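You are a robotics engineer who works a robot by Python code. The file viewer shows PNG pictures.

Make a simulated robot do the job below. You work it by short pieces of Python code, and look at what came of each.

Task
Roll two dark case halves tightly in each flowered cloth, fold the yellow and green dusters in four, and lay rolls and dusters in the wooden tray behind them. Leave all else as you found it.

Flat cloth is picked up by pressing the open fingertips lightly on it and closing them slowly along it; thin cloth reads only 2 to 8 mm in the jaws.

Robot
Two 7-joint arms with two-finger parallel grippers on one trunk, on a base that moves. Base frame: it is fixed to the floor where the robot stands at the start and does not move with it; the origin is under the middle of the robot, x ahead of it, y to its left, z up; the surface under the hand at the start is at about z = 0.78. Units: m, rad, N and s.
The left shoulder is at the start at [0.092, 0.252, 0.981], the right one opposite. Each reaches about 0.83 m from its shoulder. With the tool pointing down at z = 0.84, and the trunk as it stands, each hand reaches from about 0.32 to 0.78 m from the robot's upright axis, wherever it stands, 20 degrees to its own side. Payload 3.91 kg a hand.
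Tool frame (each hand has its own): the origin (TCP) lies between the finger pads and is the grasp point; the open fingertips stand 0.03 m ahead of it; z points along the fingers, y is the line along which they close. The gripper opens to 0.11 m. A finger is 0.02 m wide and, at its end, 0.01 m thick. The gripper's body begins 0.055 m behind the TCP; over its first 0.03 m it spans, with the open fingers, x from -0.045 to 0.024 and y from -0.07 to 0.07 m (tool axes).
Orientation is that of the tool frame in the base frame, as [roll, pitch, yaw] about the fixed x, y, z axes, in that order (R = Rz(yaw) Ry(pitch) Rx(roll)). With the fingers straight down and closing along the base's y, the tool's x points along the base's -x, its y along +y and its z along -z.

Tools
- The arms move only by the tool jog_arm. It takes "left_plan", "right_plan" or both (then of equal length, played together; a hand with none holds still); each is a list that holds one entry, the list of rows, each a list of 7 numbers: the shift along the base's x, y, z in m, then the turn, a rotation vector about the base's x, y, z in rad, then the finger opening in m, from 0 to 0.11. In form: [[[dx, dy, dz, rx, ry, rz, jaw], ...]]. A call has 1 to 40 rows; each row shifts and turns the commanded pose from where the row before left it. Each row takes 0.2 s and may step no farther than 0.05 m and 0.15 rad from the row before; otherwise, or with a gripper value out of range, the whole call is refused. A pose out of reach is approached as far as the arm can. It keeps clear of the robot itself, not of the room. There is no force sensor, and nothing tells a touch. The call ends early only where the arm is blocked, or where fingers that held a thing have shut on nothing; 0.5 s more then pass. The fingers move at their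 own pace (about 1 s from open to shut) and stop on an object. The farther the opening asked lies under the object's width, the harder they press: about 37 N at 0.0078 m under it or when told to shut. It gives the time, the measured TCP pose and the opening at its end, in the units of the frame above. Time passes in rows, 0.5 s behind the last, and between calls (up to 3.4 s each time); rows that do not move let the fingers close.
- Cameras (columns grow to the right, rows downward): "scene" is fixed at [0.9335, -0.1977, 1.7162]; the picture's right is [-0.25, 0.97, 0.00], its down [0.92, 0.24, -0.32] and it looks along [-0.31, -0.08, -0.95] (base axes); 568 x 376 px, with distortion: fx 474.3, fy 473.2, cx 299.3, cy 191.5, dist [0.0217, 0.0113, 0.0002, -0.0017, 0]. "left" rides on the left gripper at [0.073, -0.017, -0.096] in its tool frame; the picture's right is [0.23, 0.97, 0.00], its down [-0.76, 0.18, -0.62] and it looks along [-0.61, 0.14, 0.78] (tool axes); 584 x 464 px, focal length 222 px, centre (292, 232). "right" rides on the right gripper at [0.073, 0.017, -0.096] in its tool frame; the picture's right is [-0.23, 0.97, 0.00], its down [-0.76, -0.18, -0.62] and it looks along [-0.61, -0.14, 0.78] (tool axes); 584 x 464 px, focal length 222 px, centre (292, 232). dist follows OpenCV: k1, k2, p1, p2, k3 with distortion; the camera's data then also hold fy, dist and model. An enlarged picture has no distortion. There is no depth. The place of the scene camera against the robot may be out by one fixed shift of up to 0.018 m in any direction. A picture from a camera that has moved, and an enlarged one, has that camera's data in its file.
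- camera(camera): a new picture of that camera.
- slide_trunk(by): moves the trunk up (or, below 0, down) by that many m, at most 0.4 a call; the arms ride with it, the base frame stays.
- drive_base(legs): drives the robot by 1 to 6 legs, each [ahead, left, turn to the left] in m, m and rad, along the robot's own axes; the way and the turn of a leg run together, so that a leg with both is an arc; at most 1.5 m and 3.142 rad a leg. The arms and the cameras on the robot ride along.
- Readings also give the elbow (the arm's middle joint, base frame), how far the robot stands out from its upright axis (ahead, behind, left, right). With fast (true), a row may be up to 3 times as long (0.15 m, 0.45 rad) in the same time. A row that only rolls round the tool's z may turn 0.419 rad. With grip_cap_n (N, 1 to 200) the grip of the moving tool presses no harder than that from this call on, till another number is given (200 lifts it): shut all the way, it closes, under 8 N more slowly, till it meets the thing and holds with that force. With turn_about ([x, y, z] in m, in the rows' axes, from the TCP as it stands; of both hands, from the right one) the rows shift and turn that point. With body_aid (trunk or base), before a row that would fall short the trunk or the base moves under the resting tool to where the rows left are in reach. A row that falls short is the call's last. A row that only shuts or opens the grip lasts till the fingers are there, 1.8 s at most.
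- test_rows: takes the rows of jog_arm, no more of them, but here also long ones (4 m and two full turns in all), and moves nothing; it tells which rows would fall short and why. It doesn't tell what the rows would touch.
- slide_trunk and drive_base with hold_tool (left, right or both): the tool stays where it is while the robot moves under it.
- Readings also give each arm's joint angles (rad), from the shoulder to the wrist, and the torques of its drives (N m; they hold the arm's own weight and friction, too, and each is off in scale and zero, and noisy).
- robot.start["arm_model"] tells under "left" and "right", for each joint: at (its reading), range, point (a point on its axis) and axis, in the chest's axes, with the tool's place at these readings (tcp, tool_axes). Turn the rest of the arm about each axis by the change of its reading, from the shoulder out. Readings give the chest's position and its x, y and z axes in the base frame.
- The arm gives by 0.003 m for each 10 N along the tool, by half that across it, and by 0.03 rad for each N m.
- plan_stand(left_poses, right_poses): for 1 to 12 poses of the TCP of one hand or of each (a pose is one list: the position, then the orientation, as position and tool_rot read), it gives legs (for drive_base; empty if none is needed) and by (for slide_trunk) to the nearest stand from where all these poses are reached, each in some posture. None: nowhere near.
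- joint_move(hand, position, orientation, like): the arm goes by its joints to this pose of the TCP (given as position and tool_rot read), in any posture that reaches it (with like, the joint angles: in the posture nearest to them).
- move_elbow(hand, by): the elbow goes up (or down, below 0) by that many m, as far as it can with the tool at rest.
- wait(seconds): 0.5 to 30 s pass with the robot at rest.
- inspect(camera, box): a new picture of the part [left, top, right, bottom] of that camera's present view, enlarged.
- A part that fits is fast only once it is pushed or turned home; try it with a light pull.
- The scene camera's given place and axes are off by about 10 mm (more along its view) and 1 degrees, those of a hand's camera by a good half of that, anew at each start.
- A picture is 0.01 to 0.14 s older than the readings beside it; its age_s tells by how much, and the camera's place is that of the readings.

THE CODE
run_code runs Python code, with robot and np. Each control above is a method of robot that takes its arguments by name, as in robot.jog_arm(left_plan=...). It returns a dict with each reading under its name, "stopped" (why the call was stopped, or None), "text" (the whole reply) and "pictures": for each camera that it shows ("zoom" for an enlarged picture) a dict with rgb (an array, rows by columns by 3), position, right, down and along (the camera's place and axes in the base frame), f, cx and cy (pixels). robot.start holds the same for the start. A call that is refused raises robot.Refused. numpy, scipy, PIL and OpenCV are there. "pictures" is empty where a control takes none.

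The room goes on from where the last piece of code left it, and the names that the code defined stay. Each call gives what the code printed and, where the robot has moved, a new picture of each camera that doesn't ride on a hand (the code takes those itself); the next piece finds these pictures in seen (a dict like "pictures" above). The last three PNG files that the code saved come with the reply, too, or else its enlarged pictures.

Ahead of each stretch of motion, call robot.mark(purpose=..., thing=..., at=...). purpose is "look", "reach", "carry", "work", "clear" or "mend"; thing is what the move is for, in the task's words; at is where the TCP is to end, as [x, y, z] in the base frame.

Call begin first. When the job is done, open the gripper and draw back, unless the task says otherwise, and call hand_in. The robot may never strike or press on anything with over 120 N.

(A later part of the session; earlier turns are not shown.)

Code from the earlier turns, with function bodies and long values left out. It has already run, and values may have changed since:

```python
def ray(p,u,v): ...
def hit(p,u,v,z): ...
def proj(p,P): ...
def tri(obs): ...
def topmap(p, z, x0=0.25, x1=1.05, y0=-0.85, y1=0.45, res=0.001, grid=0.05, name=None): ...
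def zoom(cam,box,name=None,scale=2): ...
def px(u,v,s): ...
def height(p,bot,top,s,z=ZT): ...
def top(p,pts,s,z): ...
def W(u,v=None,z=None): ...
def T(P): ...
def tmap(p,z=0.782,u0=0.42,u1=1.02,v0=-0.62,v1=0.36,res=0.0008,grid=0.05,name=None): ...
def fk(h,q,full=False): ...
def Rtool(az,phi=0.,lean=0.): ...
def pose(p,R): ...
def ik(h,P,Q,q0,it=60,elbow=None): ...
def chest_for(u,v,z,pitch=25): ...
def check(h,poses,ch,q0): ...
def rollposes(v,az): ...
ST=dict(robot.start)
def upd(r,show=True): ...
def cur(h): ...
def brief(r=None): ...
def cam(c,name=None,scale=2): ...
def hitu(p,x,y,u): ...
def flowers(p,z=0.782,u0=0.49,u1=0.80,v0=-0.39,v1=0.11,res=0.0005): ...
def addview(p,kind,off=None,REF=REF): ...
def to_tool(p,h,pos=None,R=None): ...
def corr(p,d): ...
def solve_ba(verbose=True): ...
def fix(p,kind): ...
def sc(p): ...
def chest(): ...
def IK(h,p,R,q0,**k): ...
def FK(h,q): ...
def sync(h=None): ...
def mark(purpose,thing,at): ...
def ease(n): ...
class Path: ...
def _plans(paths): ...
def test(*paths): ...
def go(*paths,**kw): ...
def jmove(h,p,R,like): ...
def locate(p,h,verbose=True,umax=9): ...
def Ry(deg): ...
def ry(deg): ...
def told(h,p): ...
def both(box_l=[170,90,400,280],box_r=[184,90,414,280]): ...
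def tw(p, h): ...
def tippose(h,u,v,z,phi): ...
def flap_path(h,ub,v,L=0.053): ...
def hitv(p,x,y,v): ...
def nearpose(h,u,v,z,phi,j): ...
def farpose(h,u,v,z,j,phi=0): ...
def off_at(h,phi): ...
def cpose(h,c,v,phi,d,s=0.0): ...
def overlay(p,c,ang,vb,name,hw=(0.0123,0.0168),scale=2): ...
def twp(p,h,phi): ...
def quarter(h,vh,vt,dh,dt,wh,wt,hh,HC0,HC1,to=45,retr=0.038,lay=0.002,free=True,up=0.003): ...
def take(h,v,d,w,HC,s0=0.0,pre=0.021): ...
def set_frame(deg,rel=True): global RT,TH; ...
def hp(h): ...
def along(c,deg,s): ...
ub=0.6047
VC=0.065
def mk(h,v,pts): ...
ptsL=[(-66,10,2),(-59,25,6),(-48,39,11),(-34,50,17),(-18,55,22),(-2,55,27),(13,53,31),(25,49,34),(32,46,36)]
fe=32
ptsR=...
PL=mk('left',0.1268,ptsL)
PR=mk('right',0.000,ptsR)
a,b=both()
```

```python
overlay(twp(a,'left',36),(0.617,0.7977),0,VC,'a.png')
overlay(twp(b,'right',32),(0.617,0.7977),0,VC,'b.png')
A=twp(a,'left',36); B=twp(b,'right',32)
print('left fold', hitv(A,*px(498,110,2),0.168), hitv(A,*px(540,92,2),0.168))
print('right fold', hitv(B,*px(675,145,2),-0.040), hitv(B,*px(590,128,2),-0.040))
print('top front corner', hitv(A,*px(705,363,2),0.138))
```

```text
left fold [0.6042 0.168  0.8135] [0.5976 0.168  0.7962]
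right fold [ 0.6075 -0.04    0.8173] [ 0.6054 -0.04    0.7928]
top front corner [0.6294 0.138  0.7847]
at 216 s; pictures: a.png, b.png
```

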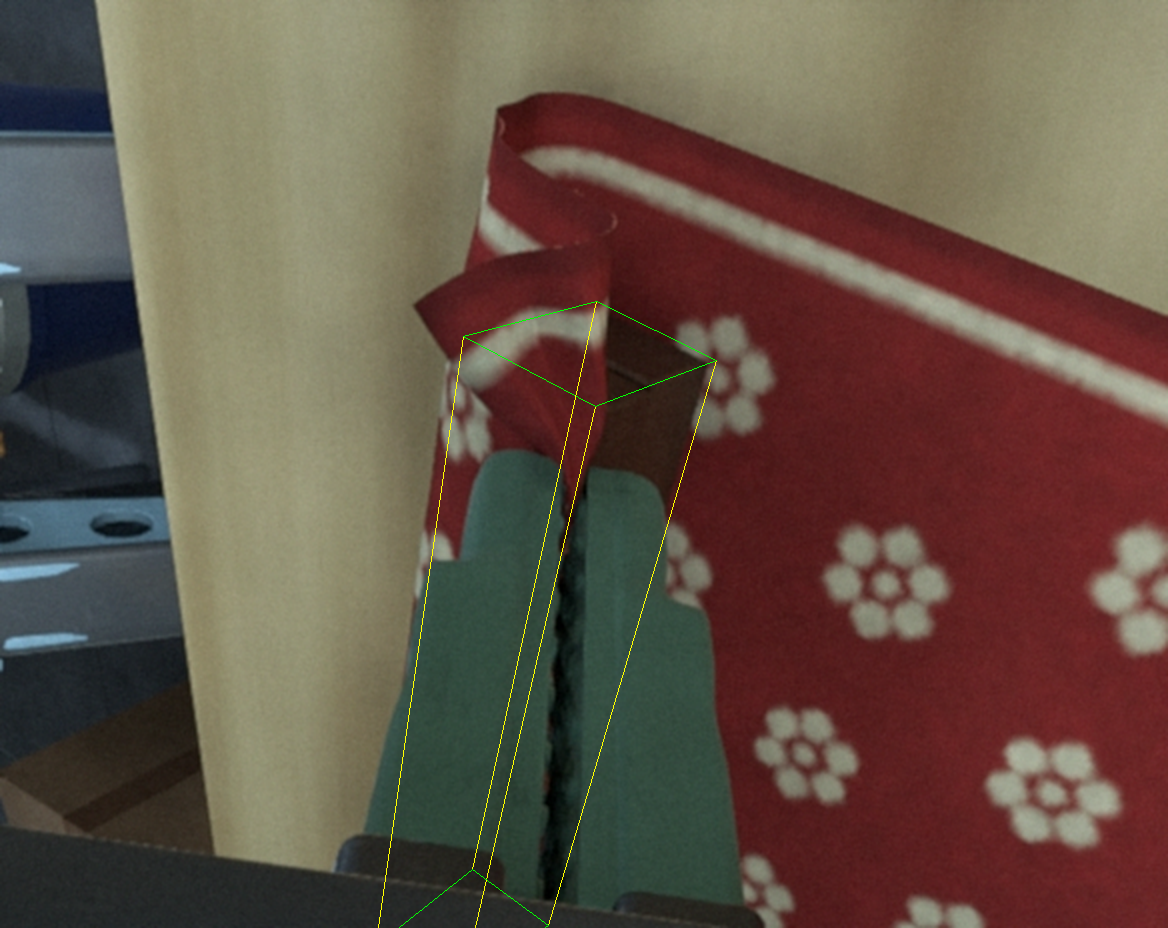

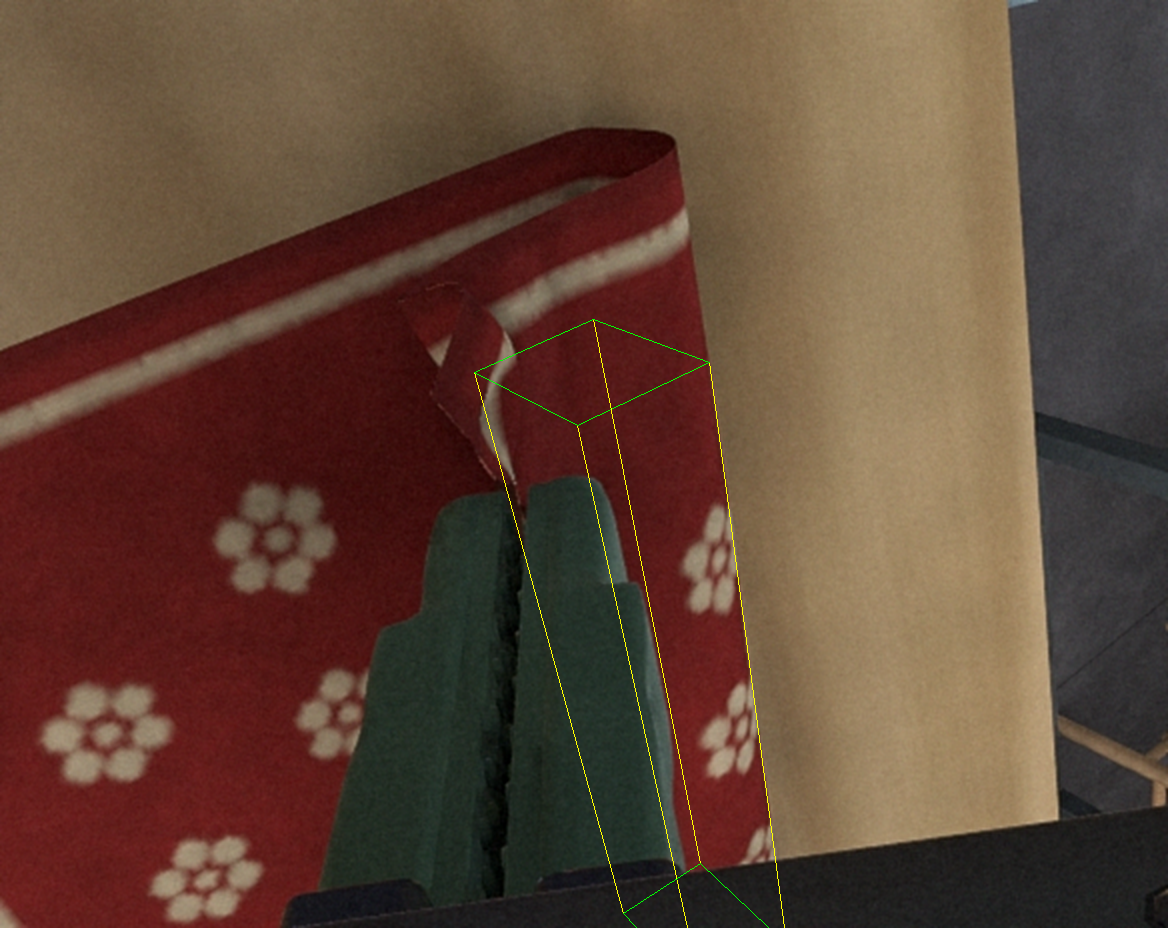

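```python
UC=0.6163; vR=VC-0.045
PR=Path('right')
PR.add(*farpose('right',0.6495,0.001,0.8265,0.012,30))
PR.add(*farpose('right',0.651,0.003,0.829,0.026,24))
PR.add(*farpose('right',0.651,0.008,0.832,0.040,16))
PR.add(*farpose('right',0.649,0.014,0.833,0.052,8))
PR.add(*farpose('right',0.646,vR-0.001,0.831,0.054,2))
PR.add(*tippose('right',UC+0.001,vR,0.824,0),j=0.054)
for zz in (0.812,0.798,0.788,0.7842): PR.add(*tippose('right',UC,vR,zz,0),j=0.054)
PR.hold(1)
test(PR)
mark('reach','dark case halves in the red cloth',PR.p)
r=go(PR)
a,b=both([170,90,400,280],[184,90,414,280])
z=zoom('scene',[290,110,450,290],'z.png')
```

```text
right rows 11 max step 0.014 0.14
every row is in reach
t 218.4 stopped None
  left [0.6568 0.1252 0.8525] z [-0.58  0.   -0.81] x [ 0.  1. -0.] jaw 0.002 q [ 1.64  0.33 -1.56  1.05  1.71 -1.86 -0.96]
  right [0.6128 0.0233 0.8135] z [ 0.  0. -1.] x [-0. -1. -0.] jaw 0.0524 q [ 1.59  0.   -1.67  1.4   1.22 -1.42  0.01]
at 218 s; pictures: scene, a.png, b.png, z.png
```

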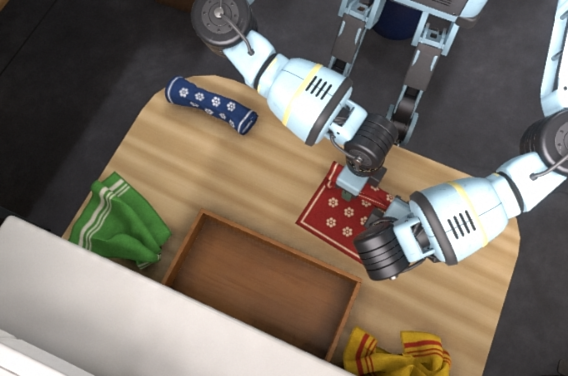

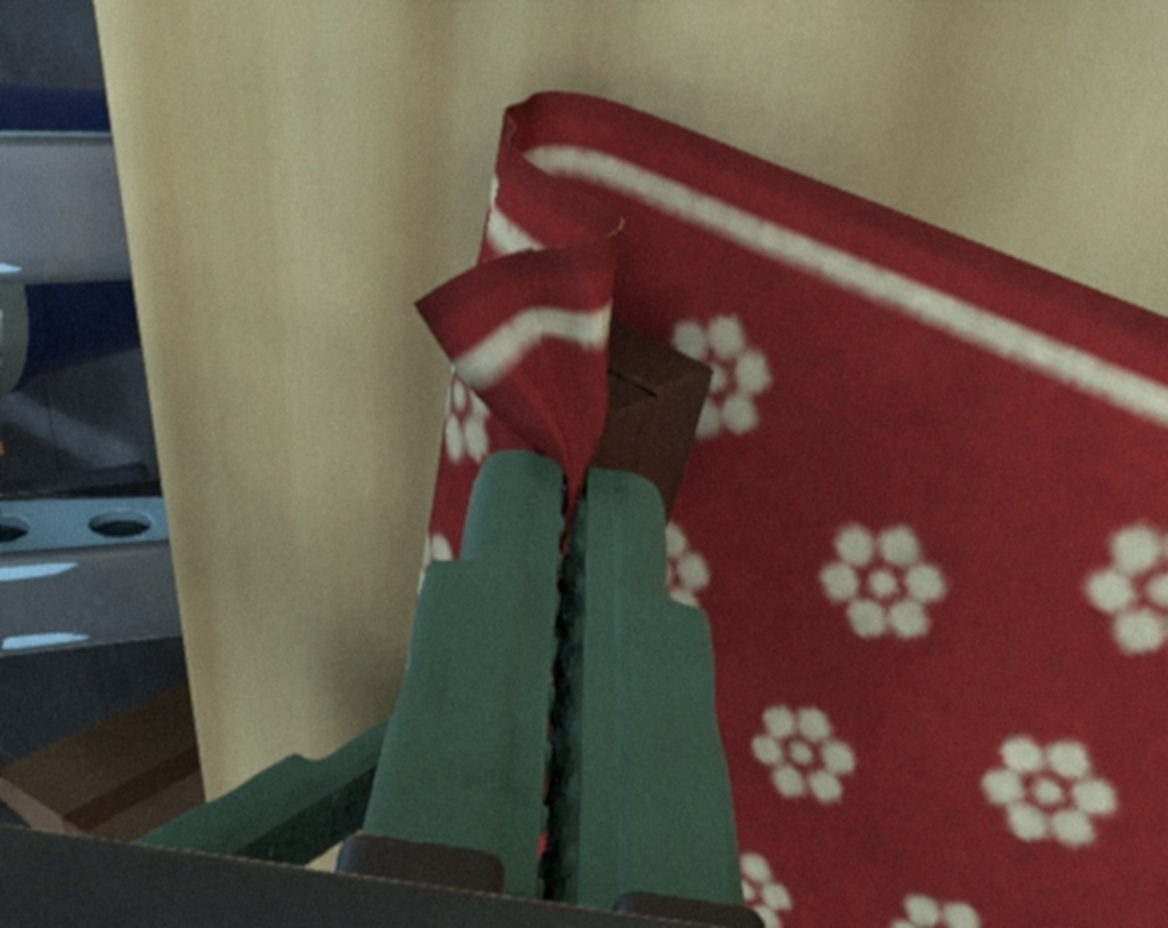

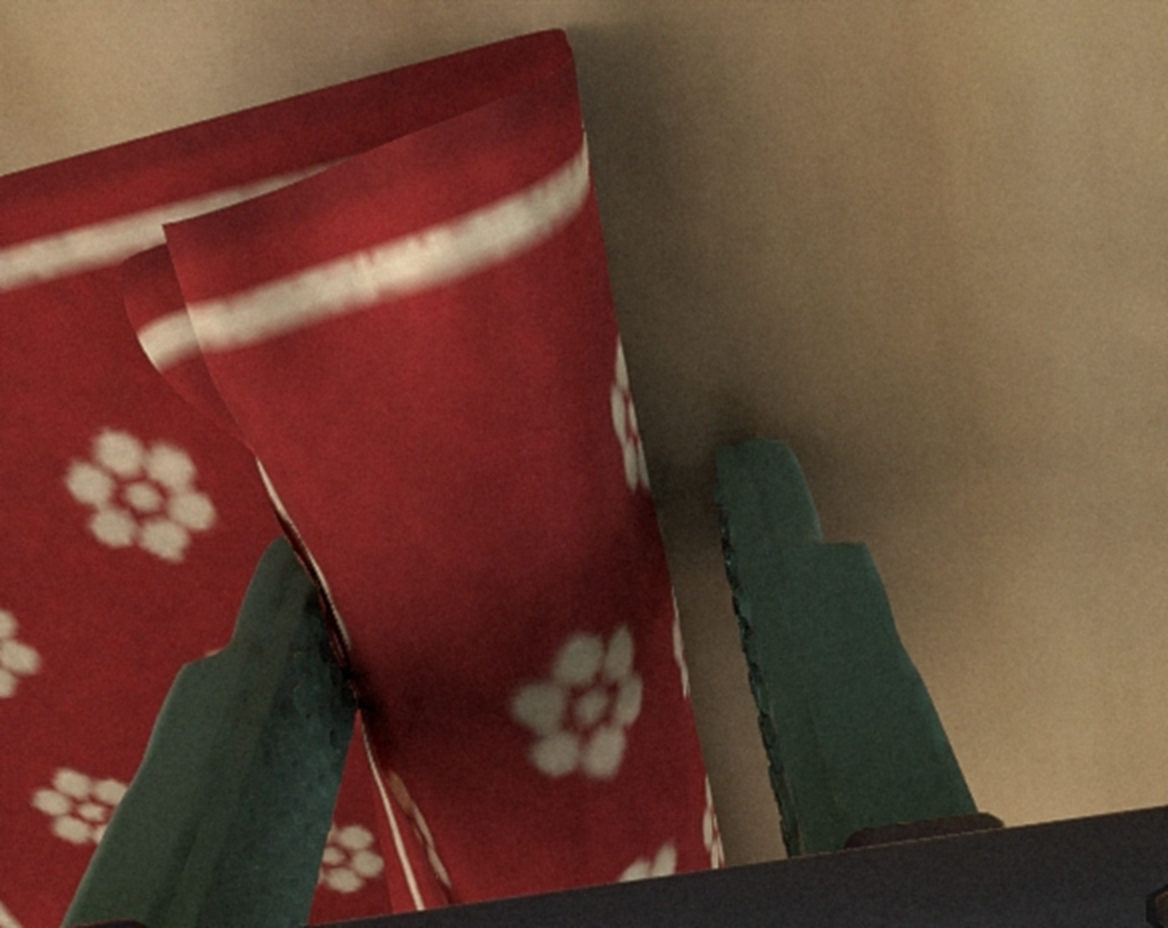

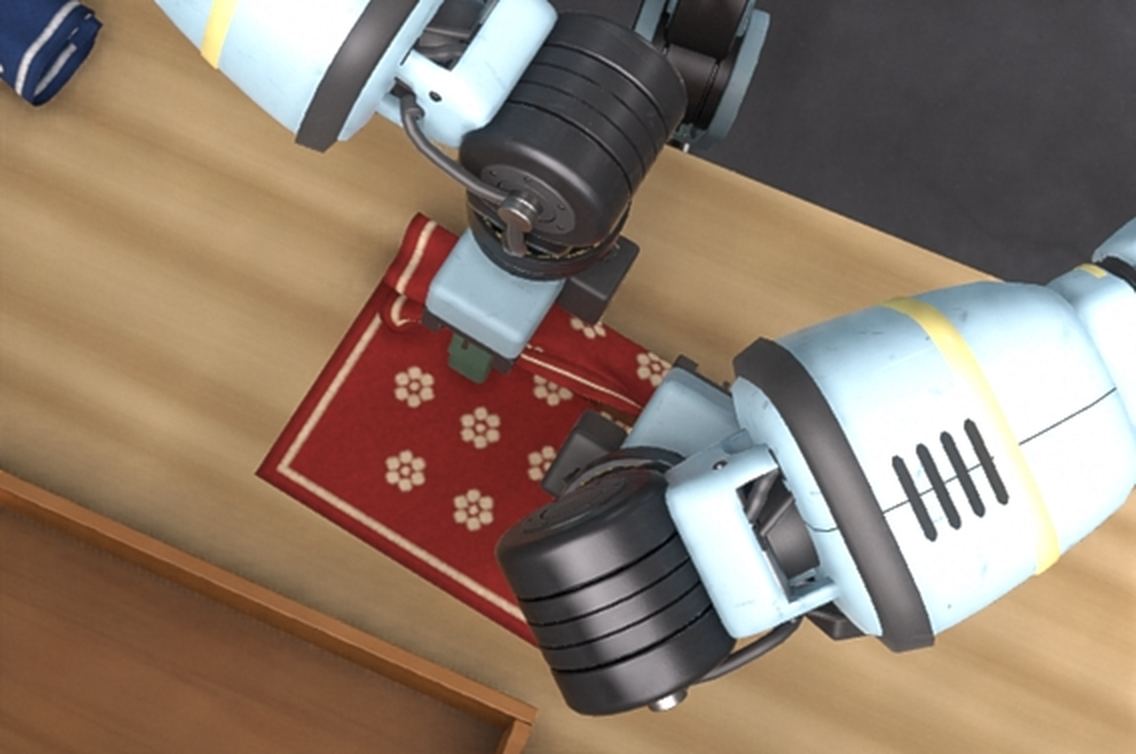

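```python
PR=Path('right').jaw(0.042).jaw(0.033).jaw(0.0).hold(2)
PL=Path('left').hold(2)
PL.add(*farpose('left',0.640,0.128,0.827,0.012,34))
PL.add(*farpose('left',0.642,0.132,0.831,0.026,30))
PL.add(*farpose('left',0.642,0.140,0.838,0.040,24))
mark('work','dark case halves in the red cloth',PR.p)
r=go(PL,PR,grip_cap_n=18)
a,b=both([170,90,400,280],[184,90,414,280])
z=zoom('scene',[290,110,450,290],'z.png')
```

```text
t 220.7 stopped None
  left [0.638  0.1388 0.8752] z [-0.41 -0.   -0.91] x [ 0.  1. -0.] jaw 0.0398 q [ 1.67  0.53 -1.53  1.44  1.63 -1.74 -0.8 ]
  right [0.6128 0.0231 0.8132] z [ 0.  0. -1.] x [-0. -1. -0.] jaw 0.027 q [ 1.59  0.   -1.67  1.4   1.22 -1.42  0.01]
at 221 s; pictures: scene, a.png, b.png, z.png
```

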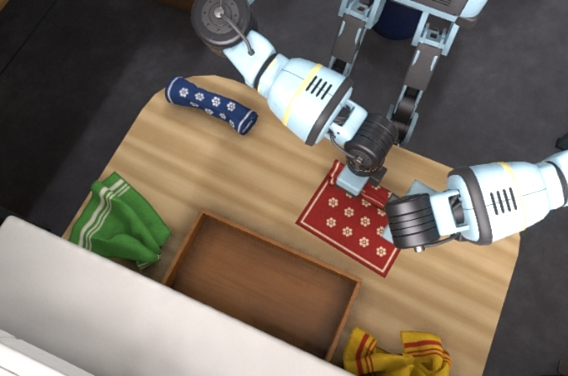

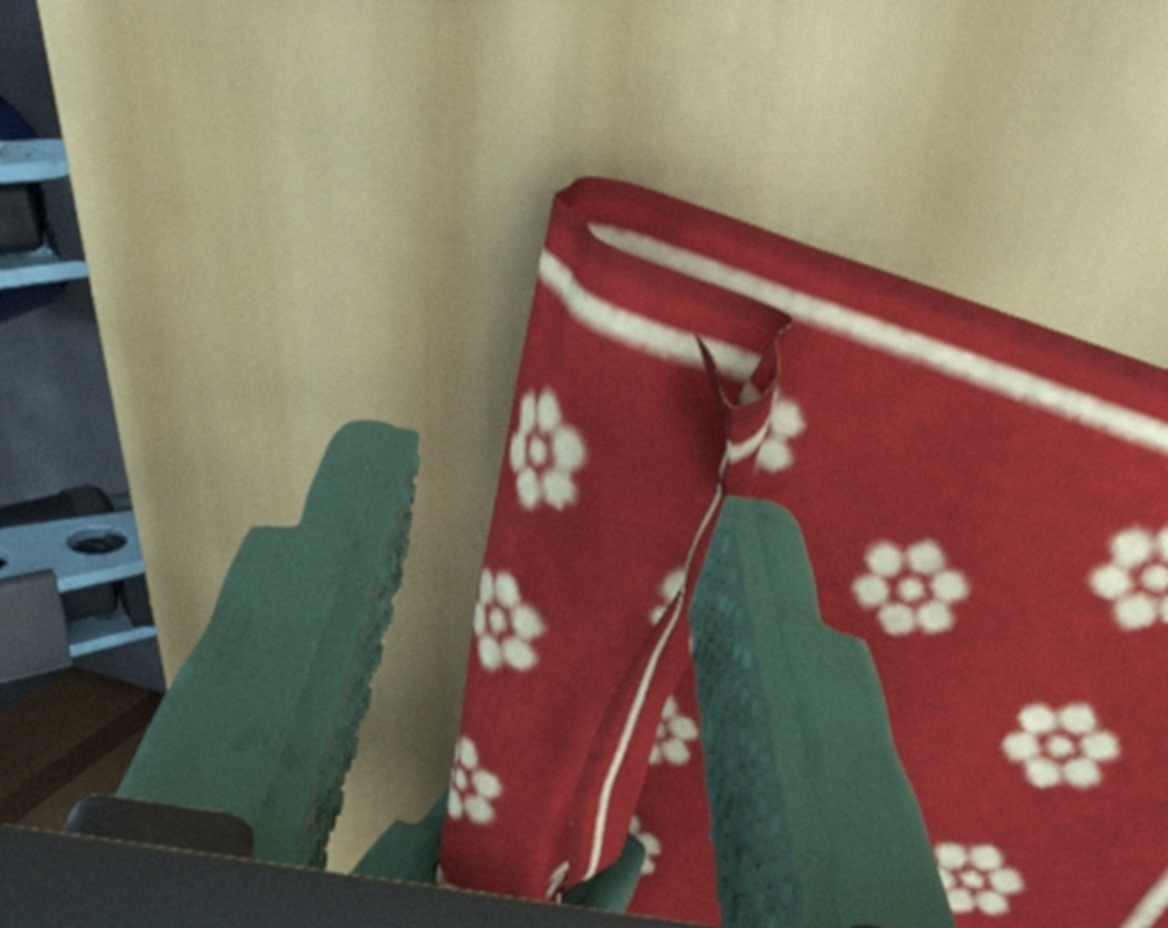

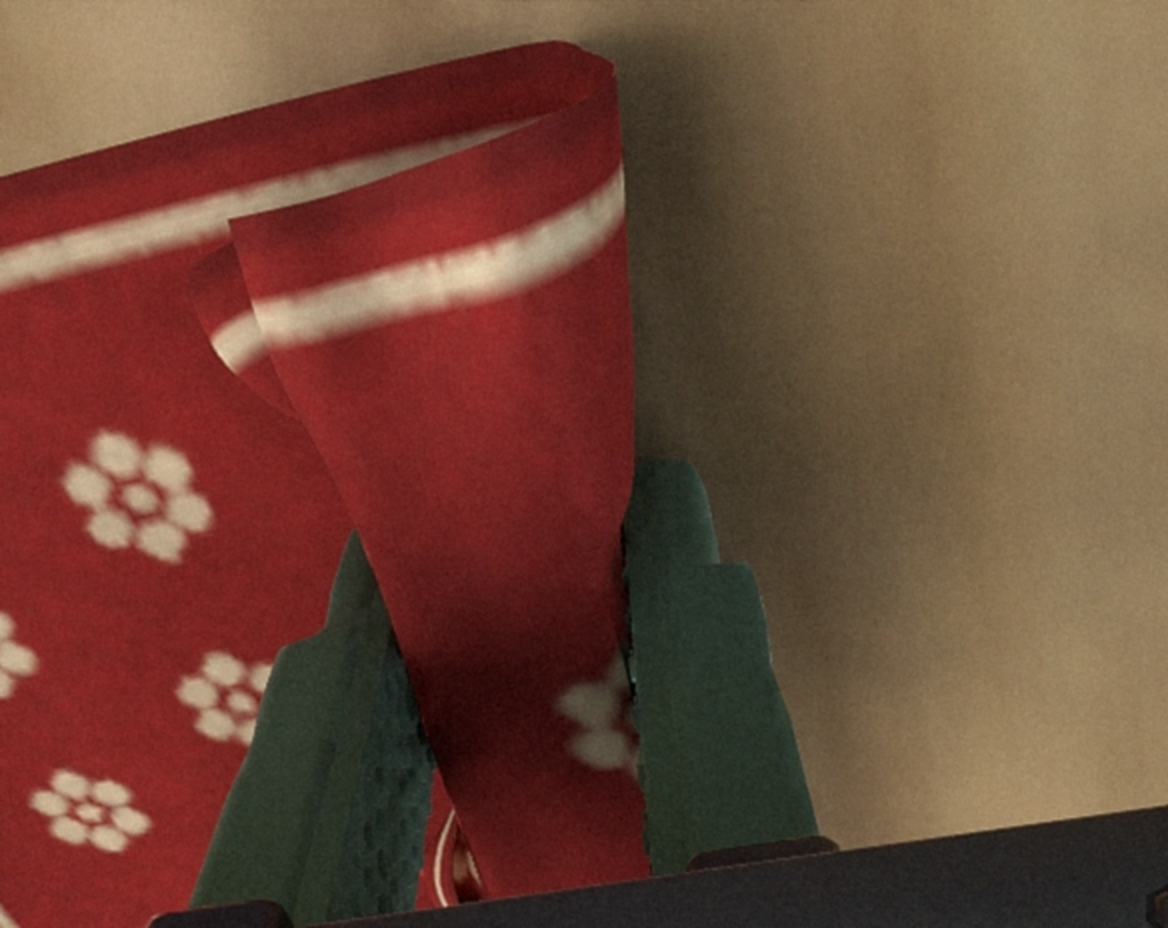

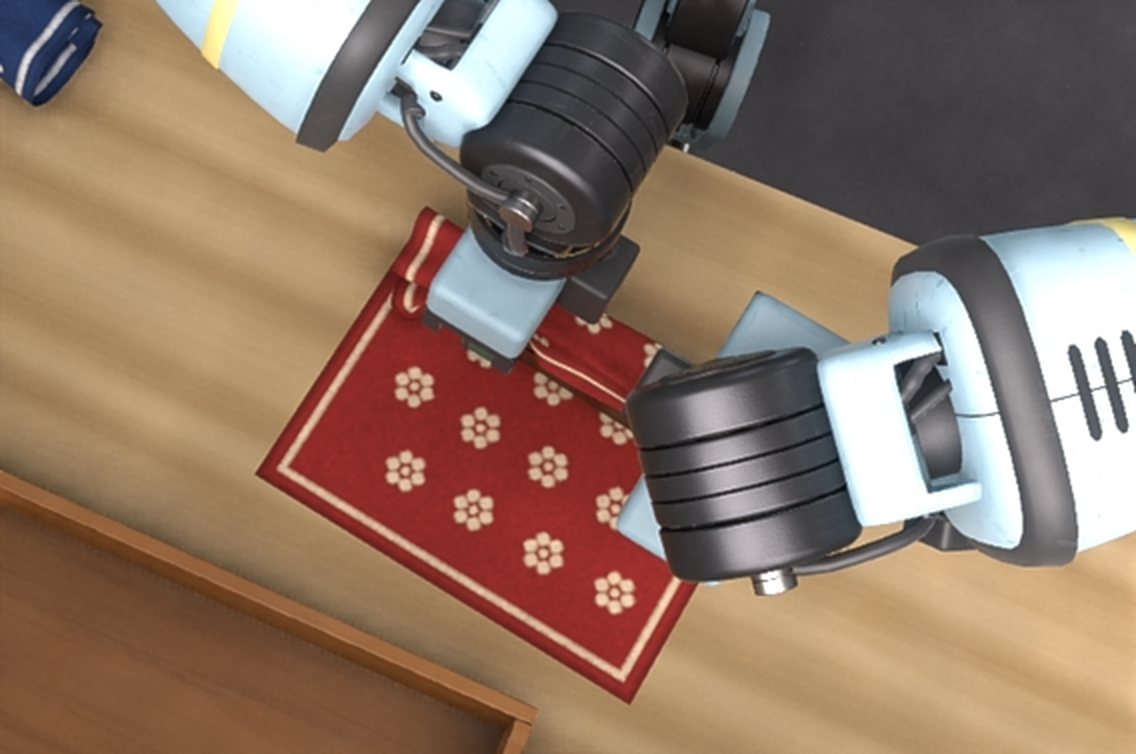

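```python
HC=(0.572,0.818); dR=0.0165
PR=Path('right'); PL=Path('left')
n=11; c0=np.array([UC,0.7977]); vt=VC+0.036
pL0=PL.p.copy()
for f in ease(n):
    phi=45*f; a_=np.radians(phi)
    hgt=max(0.0168*np.cos(a_)+0.0135*np.sin(a_)+0.0014+0.003*min(1,f*6),(0.032-dR)*np.cos(a_)+0.0235*np.sin(a_)+0.003)
    z_=0.7795+hgt+(HC[1]-0.7795-0.0306)*f**1.5
    c=(c0[0]+(HC[0]-c0[0])*f,z_)
    PR.add(*cpose('right',c,vR,phi,dR))
    pt=24-69*f; gap=abs(pt-phi); w=np.clip((80-gap)/40,0,1); w=w*w*(3-2*w)
    vv=vt+(vR+0.133-vt)*w
    tgt=cpose('left',(c[0],HC[1]),vv,pt,0.020+0.038)
    k=min(1,f*3.0); p=tgt[0]+(pL0-cpose('left',(c0[0],HC[1]),vR+0.133,24,0.058)[0])*(1-k)
    PL.add(p,tgt[1],j=0.040+0.022*min(1,f*2))
print(np.round([q[0] for q in PL.pts],3)); print(np.round([q[0] for q in PR.pts],4))
test(PL,PR)
```

```text
[[0.633 0.141 0.875]
 [0.626 0.144 0.876]
 [0.616 0.148 0.877]
 [0.605 0.152 0.877]
 [0.593 0.152 0.876]
 [0.58  0.152 0.875]
 [0.568 0.14  0.872]
 [0.557 0.117 0.869]
 [0.547 0.102 0.865]
 [0.54  0.1   0.862]
 [0.535 0.1   0.86 ]]
[[0.6107 0.0231 0.8146]
 [0.6083 0.0231 0.8169]
 [0.6054 0.0231 0.8187]
 [0.602  0.0231 0.8198]
 [0.5984 0.0231 0.8217]
 [0.5947 0.0231 0.8235]
 [0.591  0.0231 0.8251]
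 [0.5874 0.0231 0.8264]
 [0.5843 0.0231 0.8274]
 [0.5816 0.0231 0.828 ]
 [0.5798 0.0231 0.8284]]
left rows 11 max step 0.025 0.139
right rows 11 max step 0.004 0.091
every row is in reach
at 221 s; pictures: scene
```

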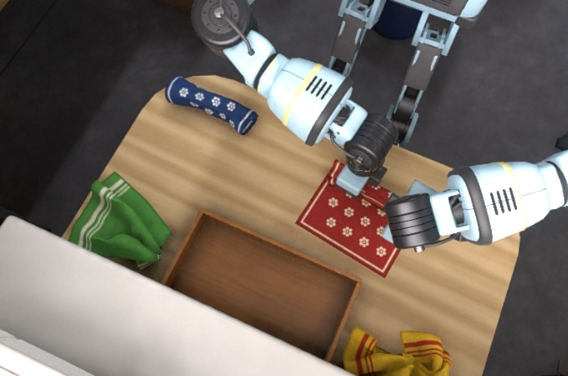

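```python
mark('work','red roll',PR.p)
r=go(PL,PR)
a,b=both([170,90,400,280],[184,90,414,280])
overlay(twp(a,'left',-45),HC,45,VC,'a.png')
z=zoom('scene',[290,90,450,270],'z.png')
```

```text
dev left [-0.     -0.0012  0.0013] 0.003
t 223.8 stopped None
  left [0.5348 0.099  0.8609] z [ 0.71 -0.   -0.71] x [-0.  1. -0.] jaw 0.0627 q [ 1.34  0.86 -1.77  2.47  0.01 -1.5   0.03]
  right [0.5798 0.023  0.8292] z [-0.71  0.   -0.71] x [ 0. -1. -0.] jaw 0.027 q [ 1.46 -0.14 -1.42  0.83  1.76 -1.75 -0.45]
at 224 s; pictures: scene, b.png, a.png, z.png
```

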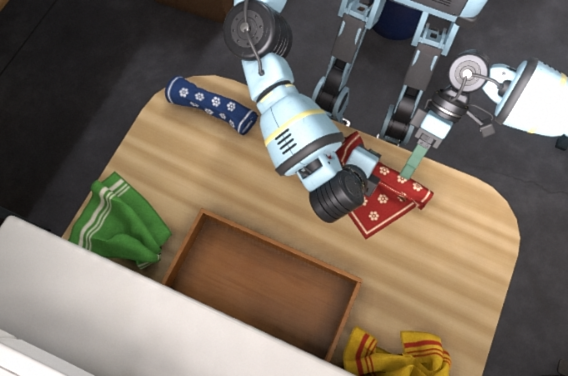

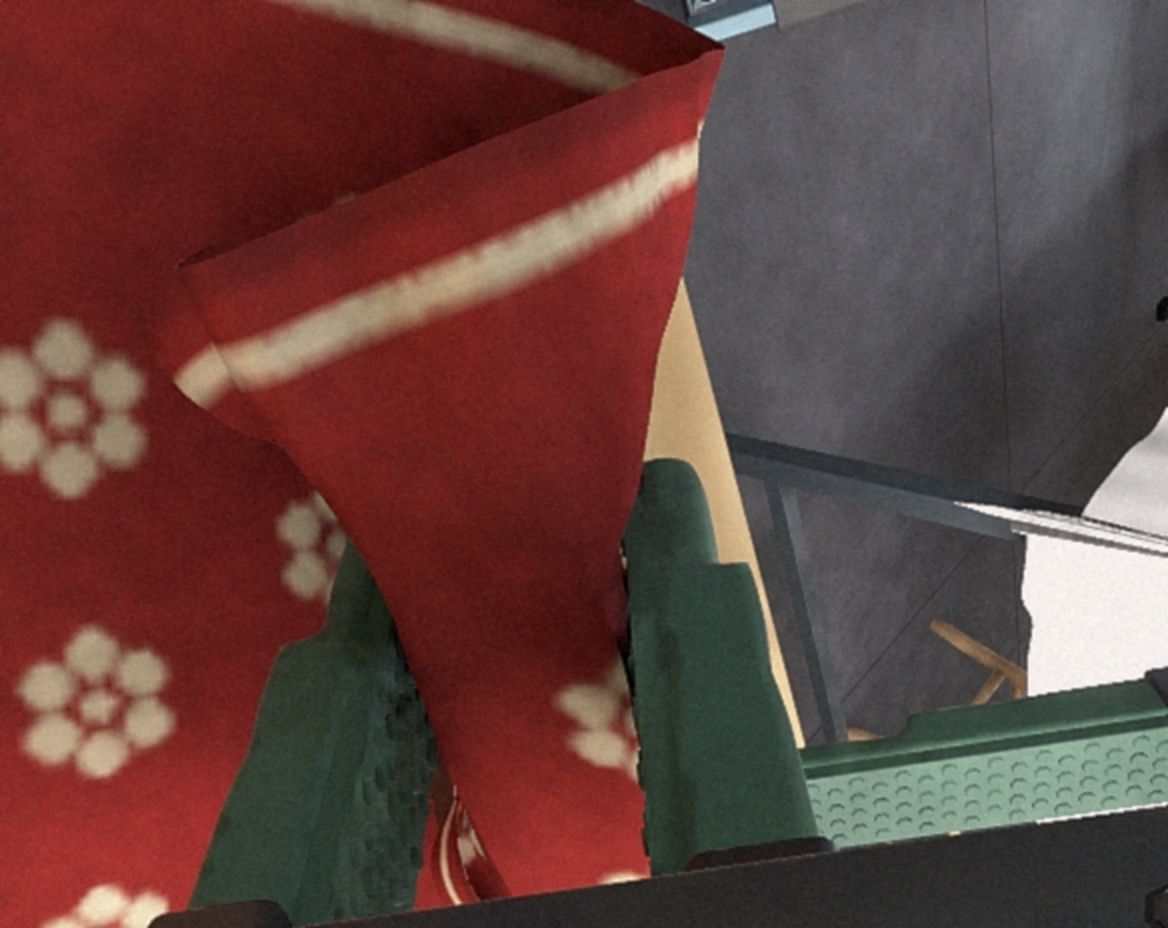

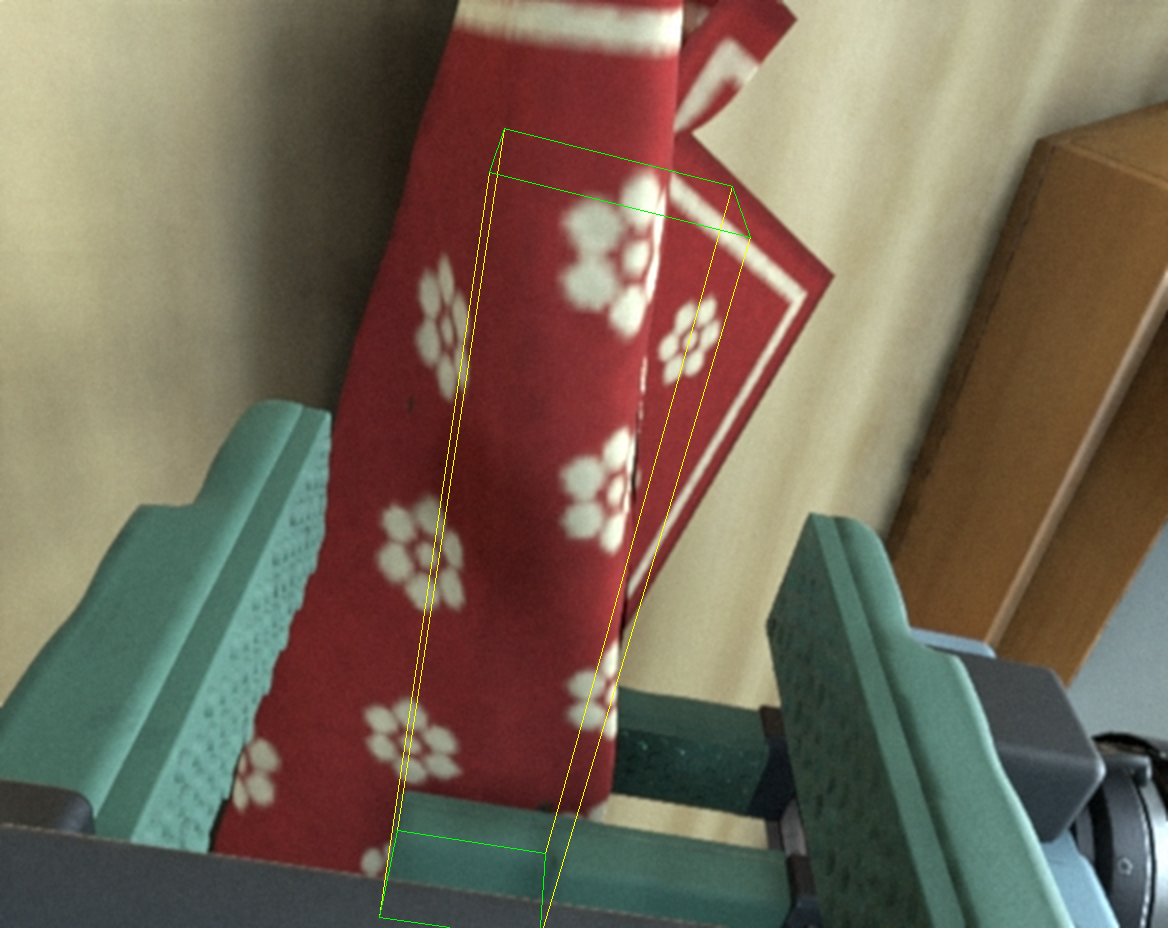

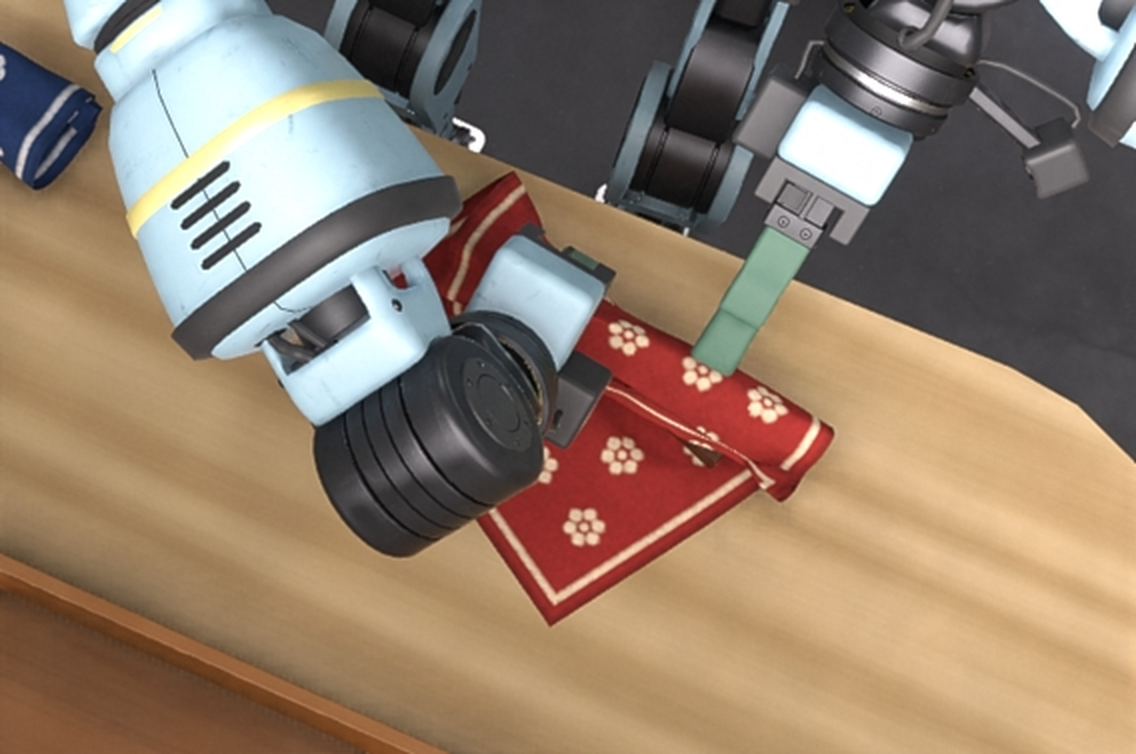

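```python
zs=zoom('scene',[355,160,445,245],'z.png')
S=sc(zs)
tmap(sc(z),z=0.781,u0=0.48,u1=0.78,v0=-0.12,v1=0.24,res=0.0004,grid=0.02,name='m.png')
pl=cam('left','l.png')
```

```text
at 224 s; pictures: z.png, m.png, l.png
```

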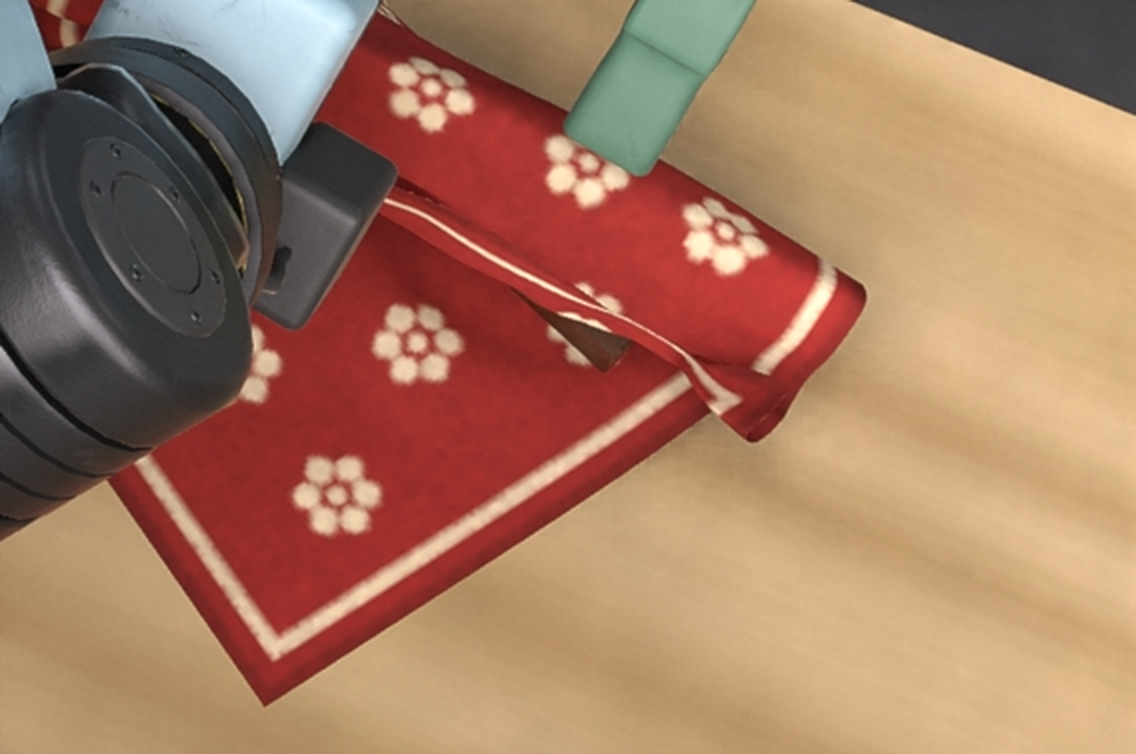

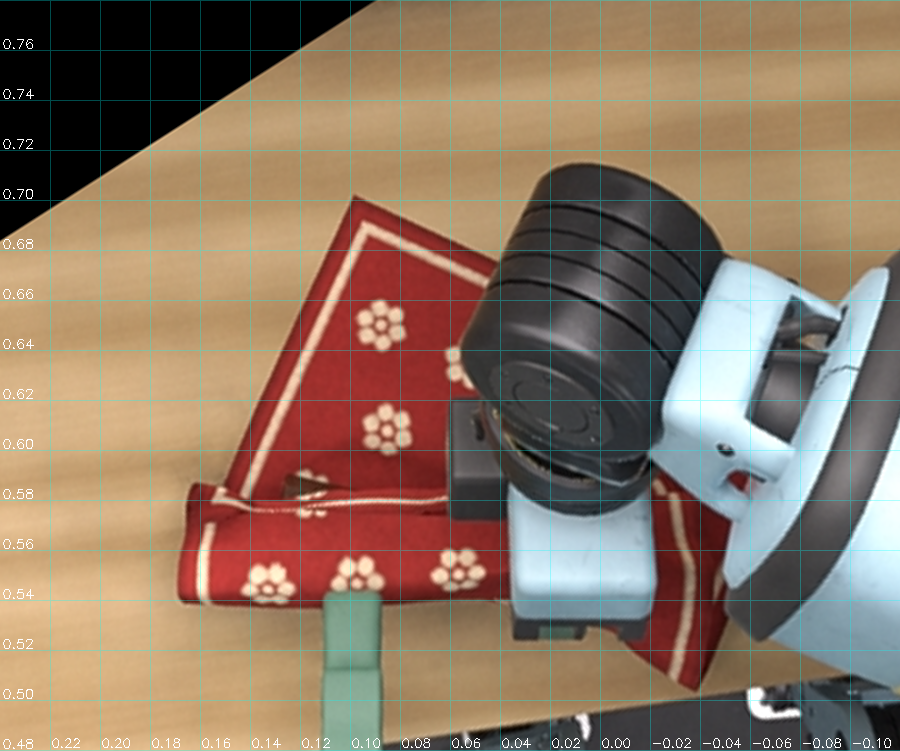

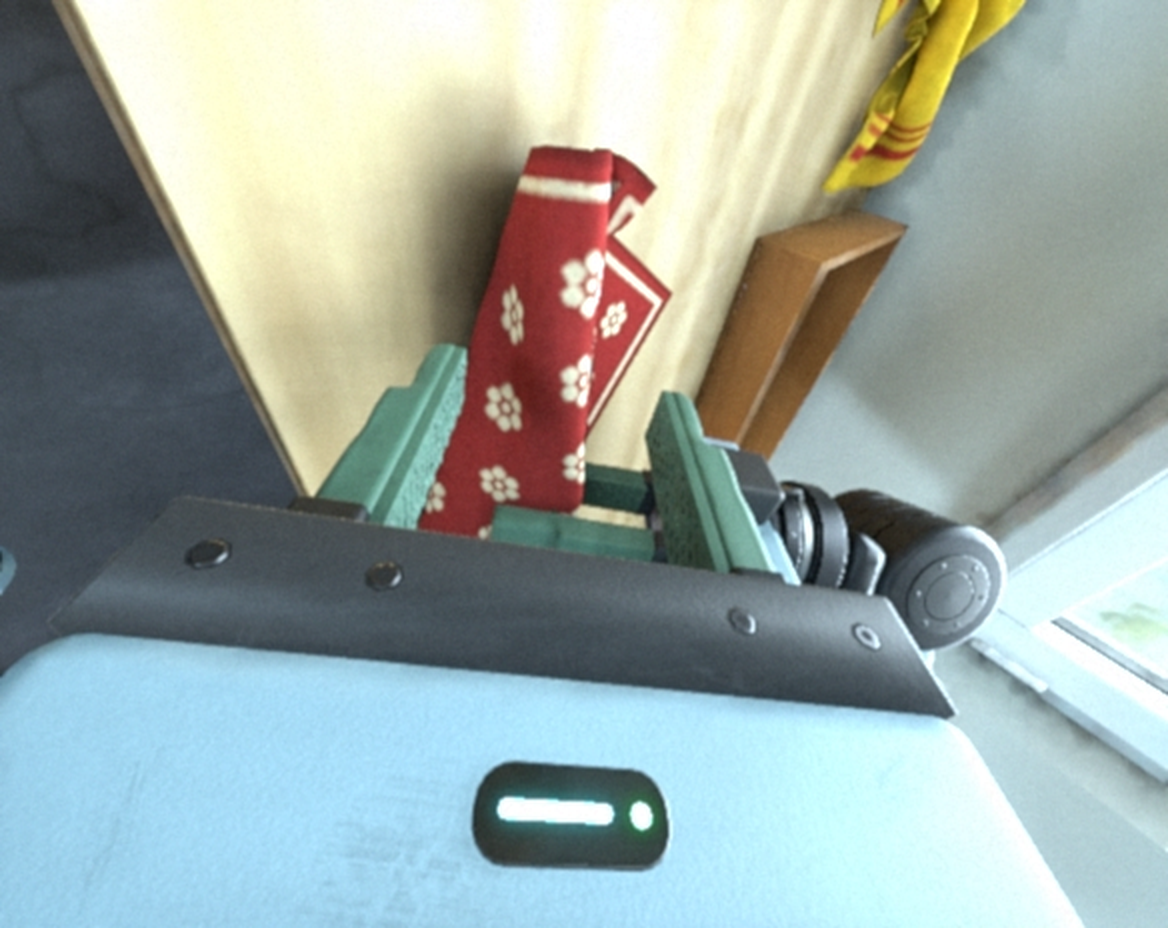

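```python
pr=cam('right','r.png')
z2=zoom('scene',[378,185,428,230],'z2.png')
```

```text
at 224 s; pictures: r.png, z2.png
```

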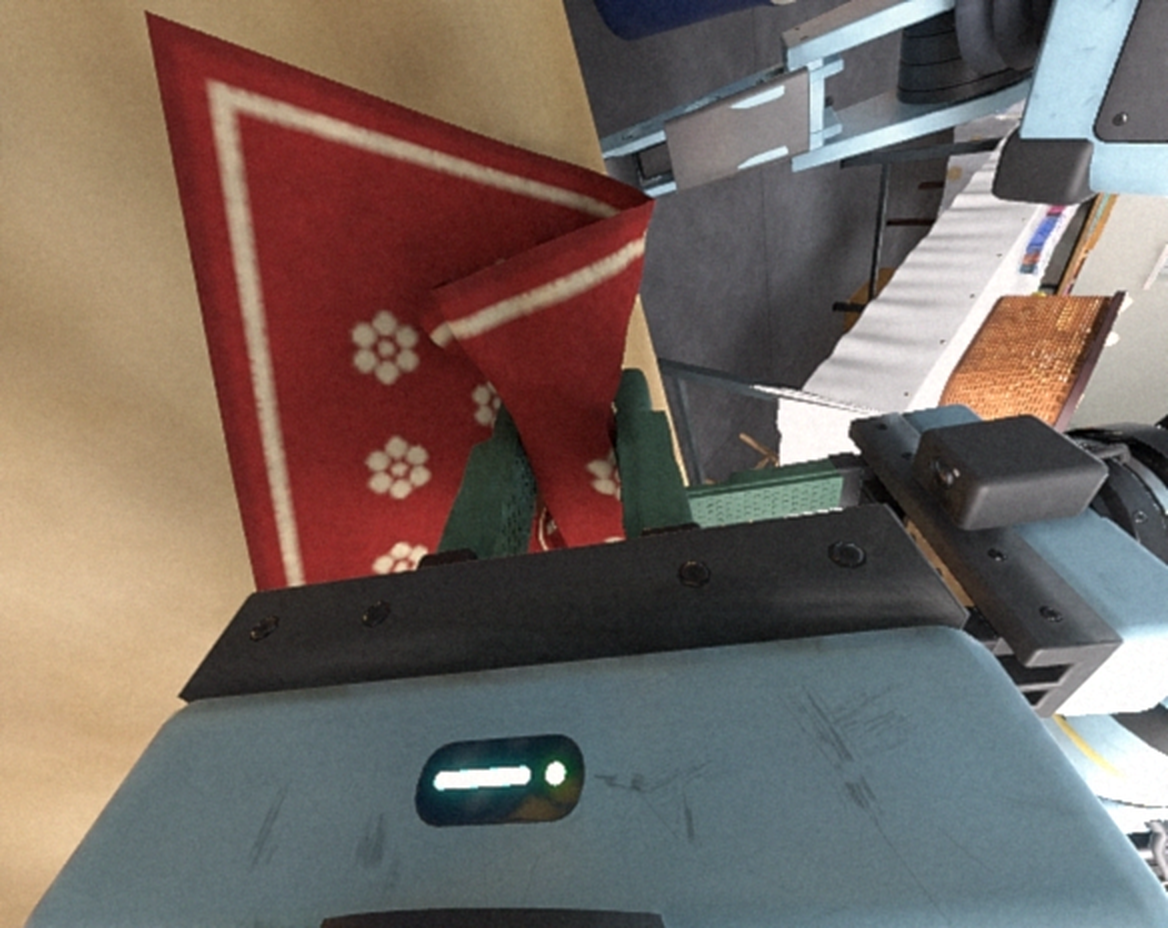

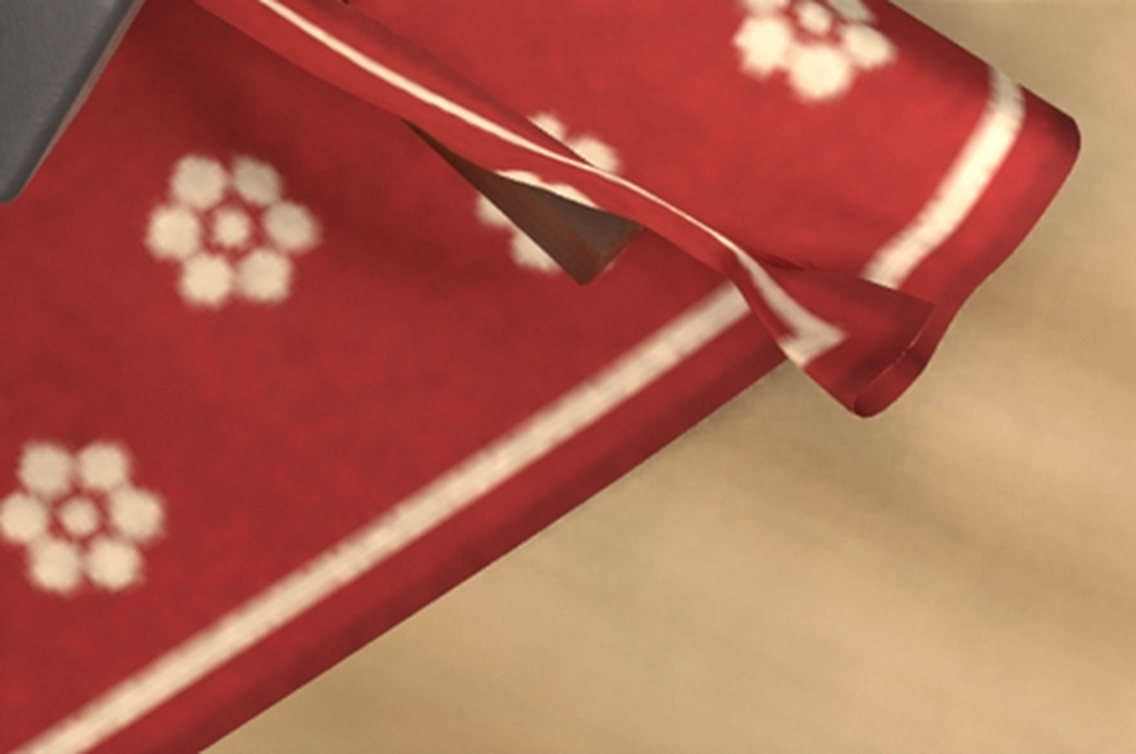

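```python
zb=sc(zoom('scene',[290,110,450,290]))
bef=T(top(zb,[(256,473),(630,702),(413,386),(479,427),(547,466),(405,469),(473,509),(543,553),(614,592),(614,508),(616,425),(552,385)],2,0.7805))
print(np.round(bef,4))
aft=T(top(S,[(265,707),(336,494),(417,343)],2,0.7805)); print(np.round(aft,4))
cr=T(hit(twp(pr,'right',45),*px(146,12,2),0.7805)); print('far right corner',cr)
def rig(A,B):
    A=np.array(A)[:,:2];B=np.array(B)[:,:2]; a0=A.mean(0);b0=B.mean(0); H=(A-a0).T@(B-b0); th=np.arctan2(H[0,1]-H[1,0],H[0,0]+H[1,1])
    R_=np.array([[np.cos(th),-np.sin(th)],[np.sin(th),np.cos(th)]]); return th,R_,b0-R_@a0,np.round((A-a0)@R_.T+b0-B,4)
th,R2,t2,res=rig([bef[1],bef[8],bef[9],bef[0]],[aft[0],aft[1],aft[2],cr]); print(np.degrees(th),res)
for c in [(0.6163,0.065),(0.6286,0.1377),(0.604,0.1377),(0.6286,-0.0077),(0.604,-0.0077)]: print(c,np.round(R2@np.array(c)+t2,4))
z3=zoom('scene',[392,190,412,205],'z3.png')
S2=sc(z2)
for zz in (0.781,0.7975): print(zz,np.round(T(top(S2,[(583,285),(403,120),(640,228)],2,zz)),4))
```

```text
[[ 0.7491 -0.039   0.7805]
 [ 0.7474  0.1684  0.7805]
 [ 0.6701  0.0023  0.7805]
 [ 0.6705  0.0404  0.7805]
 [ 0.6696  0.0783  0.7805]
 [ 0.7082  0.0209  0.7805]
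 [ 0.7075  0.059   0.7805]
 [ 0.7079  0.0984  0.7805]
 [ 0.706   0.1364  0.7805]
 [ 0.6702  0.1162  0.7805]
 [ 0.6333  0.0964  0.7805]
 [ 0.6325  0.0597  0.7805]]
[[0.702  0.099  0.7805]
 [0.6497 0.0877 0.7805]
 [0.6077 0.0855 0.7805]]
far right corner [ 0.6127 -0.0875  0.7805]
-25.74719656162324 [[-0.001   0.0001]
 [ 0.0001  0.0006]
 [ 0.0011  0.0001]
 [-0.0003 -0.0008]]
(0.6163, 0.065) [0.538 0.063]
(0.6286, 0.1377) [0.5807 0.1231]
(0.604, 0.1377) [0.5585 0.1338]
(0.6286, -0.0077) [ 0.5175 -0.0079]
(0.604, -0.0077) [0.4953 0.0028]
0.781 [[0.5907 0.1257 0.781 ]
 [0.5839 0.0966 0.781 ]
 [0.5804 0.1281 0.781 ]]
0.7975 [[0.5971 0.1251 0.7975]
 [0.5904 0.0965 0.7975]
 [0.5869 0.1275 0.7975]]
at 224 s; pictures: z3.png
```

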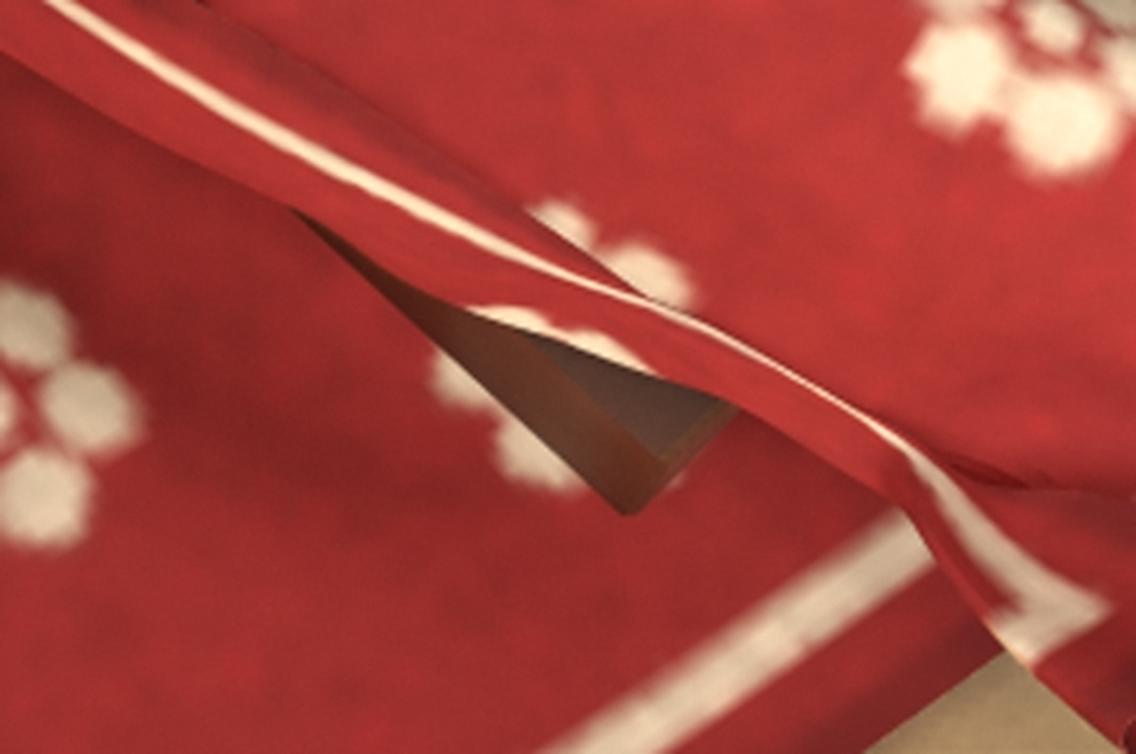

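```python
PL=Path('left').to(told('left',(0.565,0.225,0.845)),Rtool(90-10,0,45),j=0.075,via=[(0.535,0.17,0.885)])
test(PL)
print(IK('left',PL.p,PL.R,ST['left_joint angles']))
```

```text
left rows 10 max step 0.017 0.134
every row is in reach
(array([ 1.0203,  1.1161, -0.9756,  1.7304,  1.9581, -1.1473, -1.6153]), 0.0, 0.78, array([0.2816, 0.4472, 1.0552]))
at 224 s; pictures: scene
```

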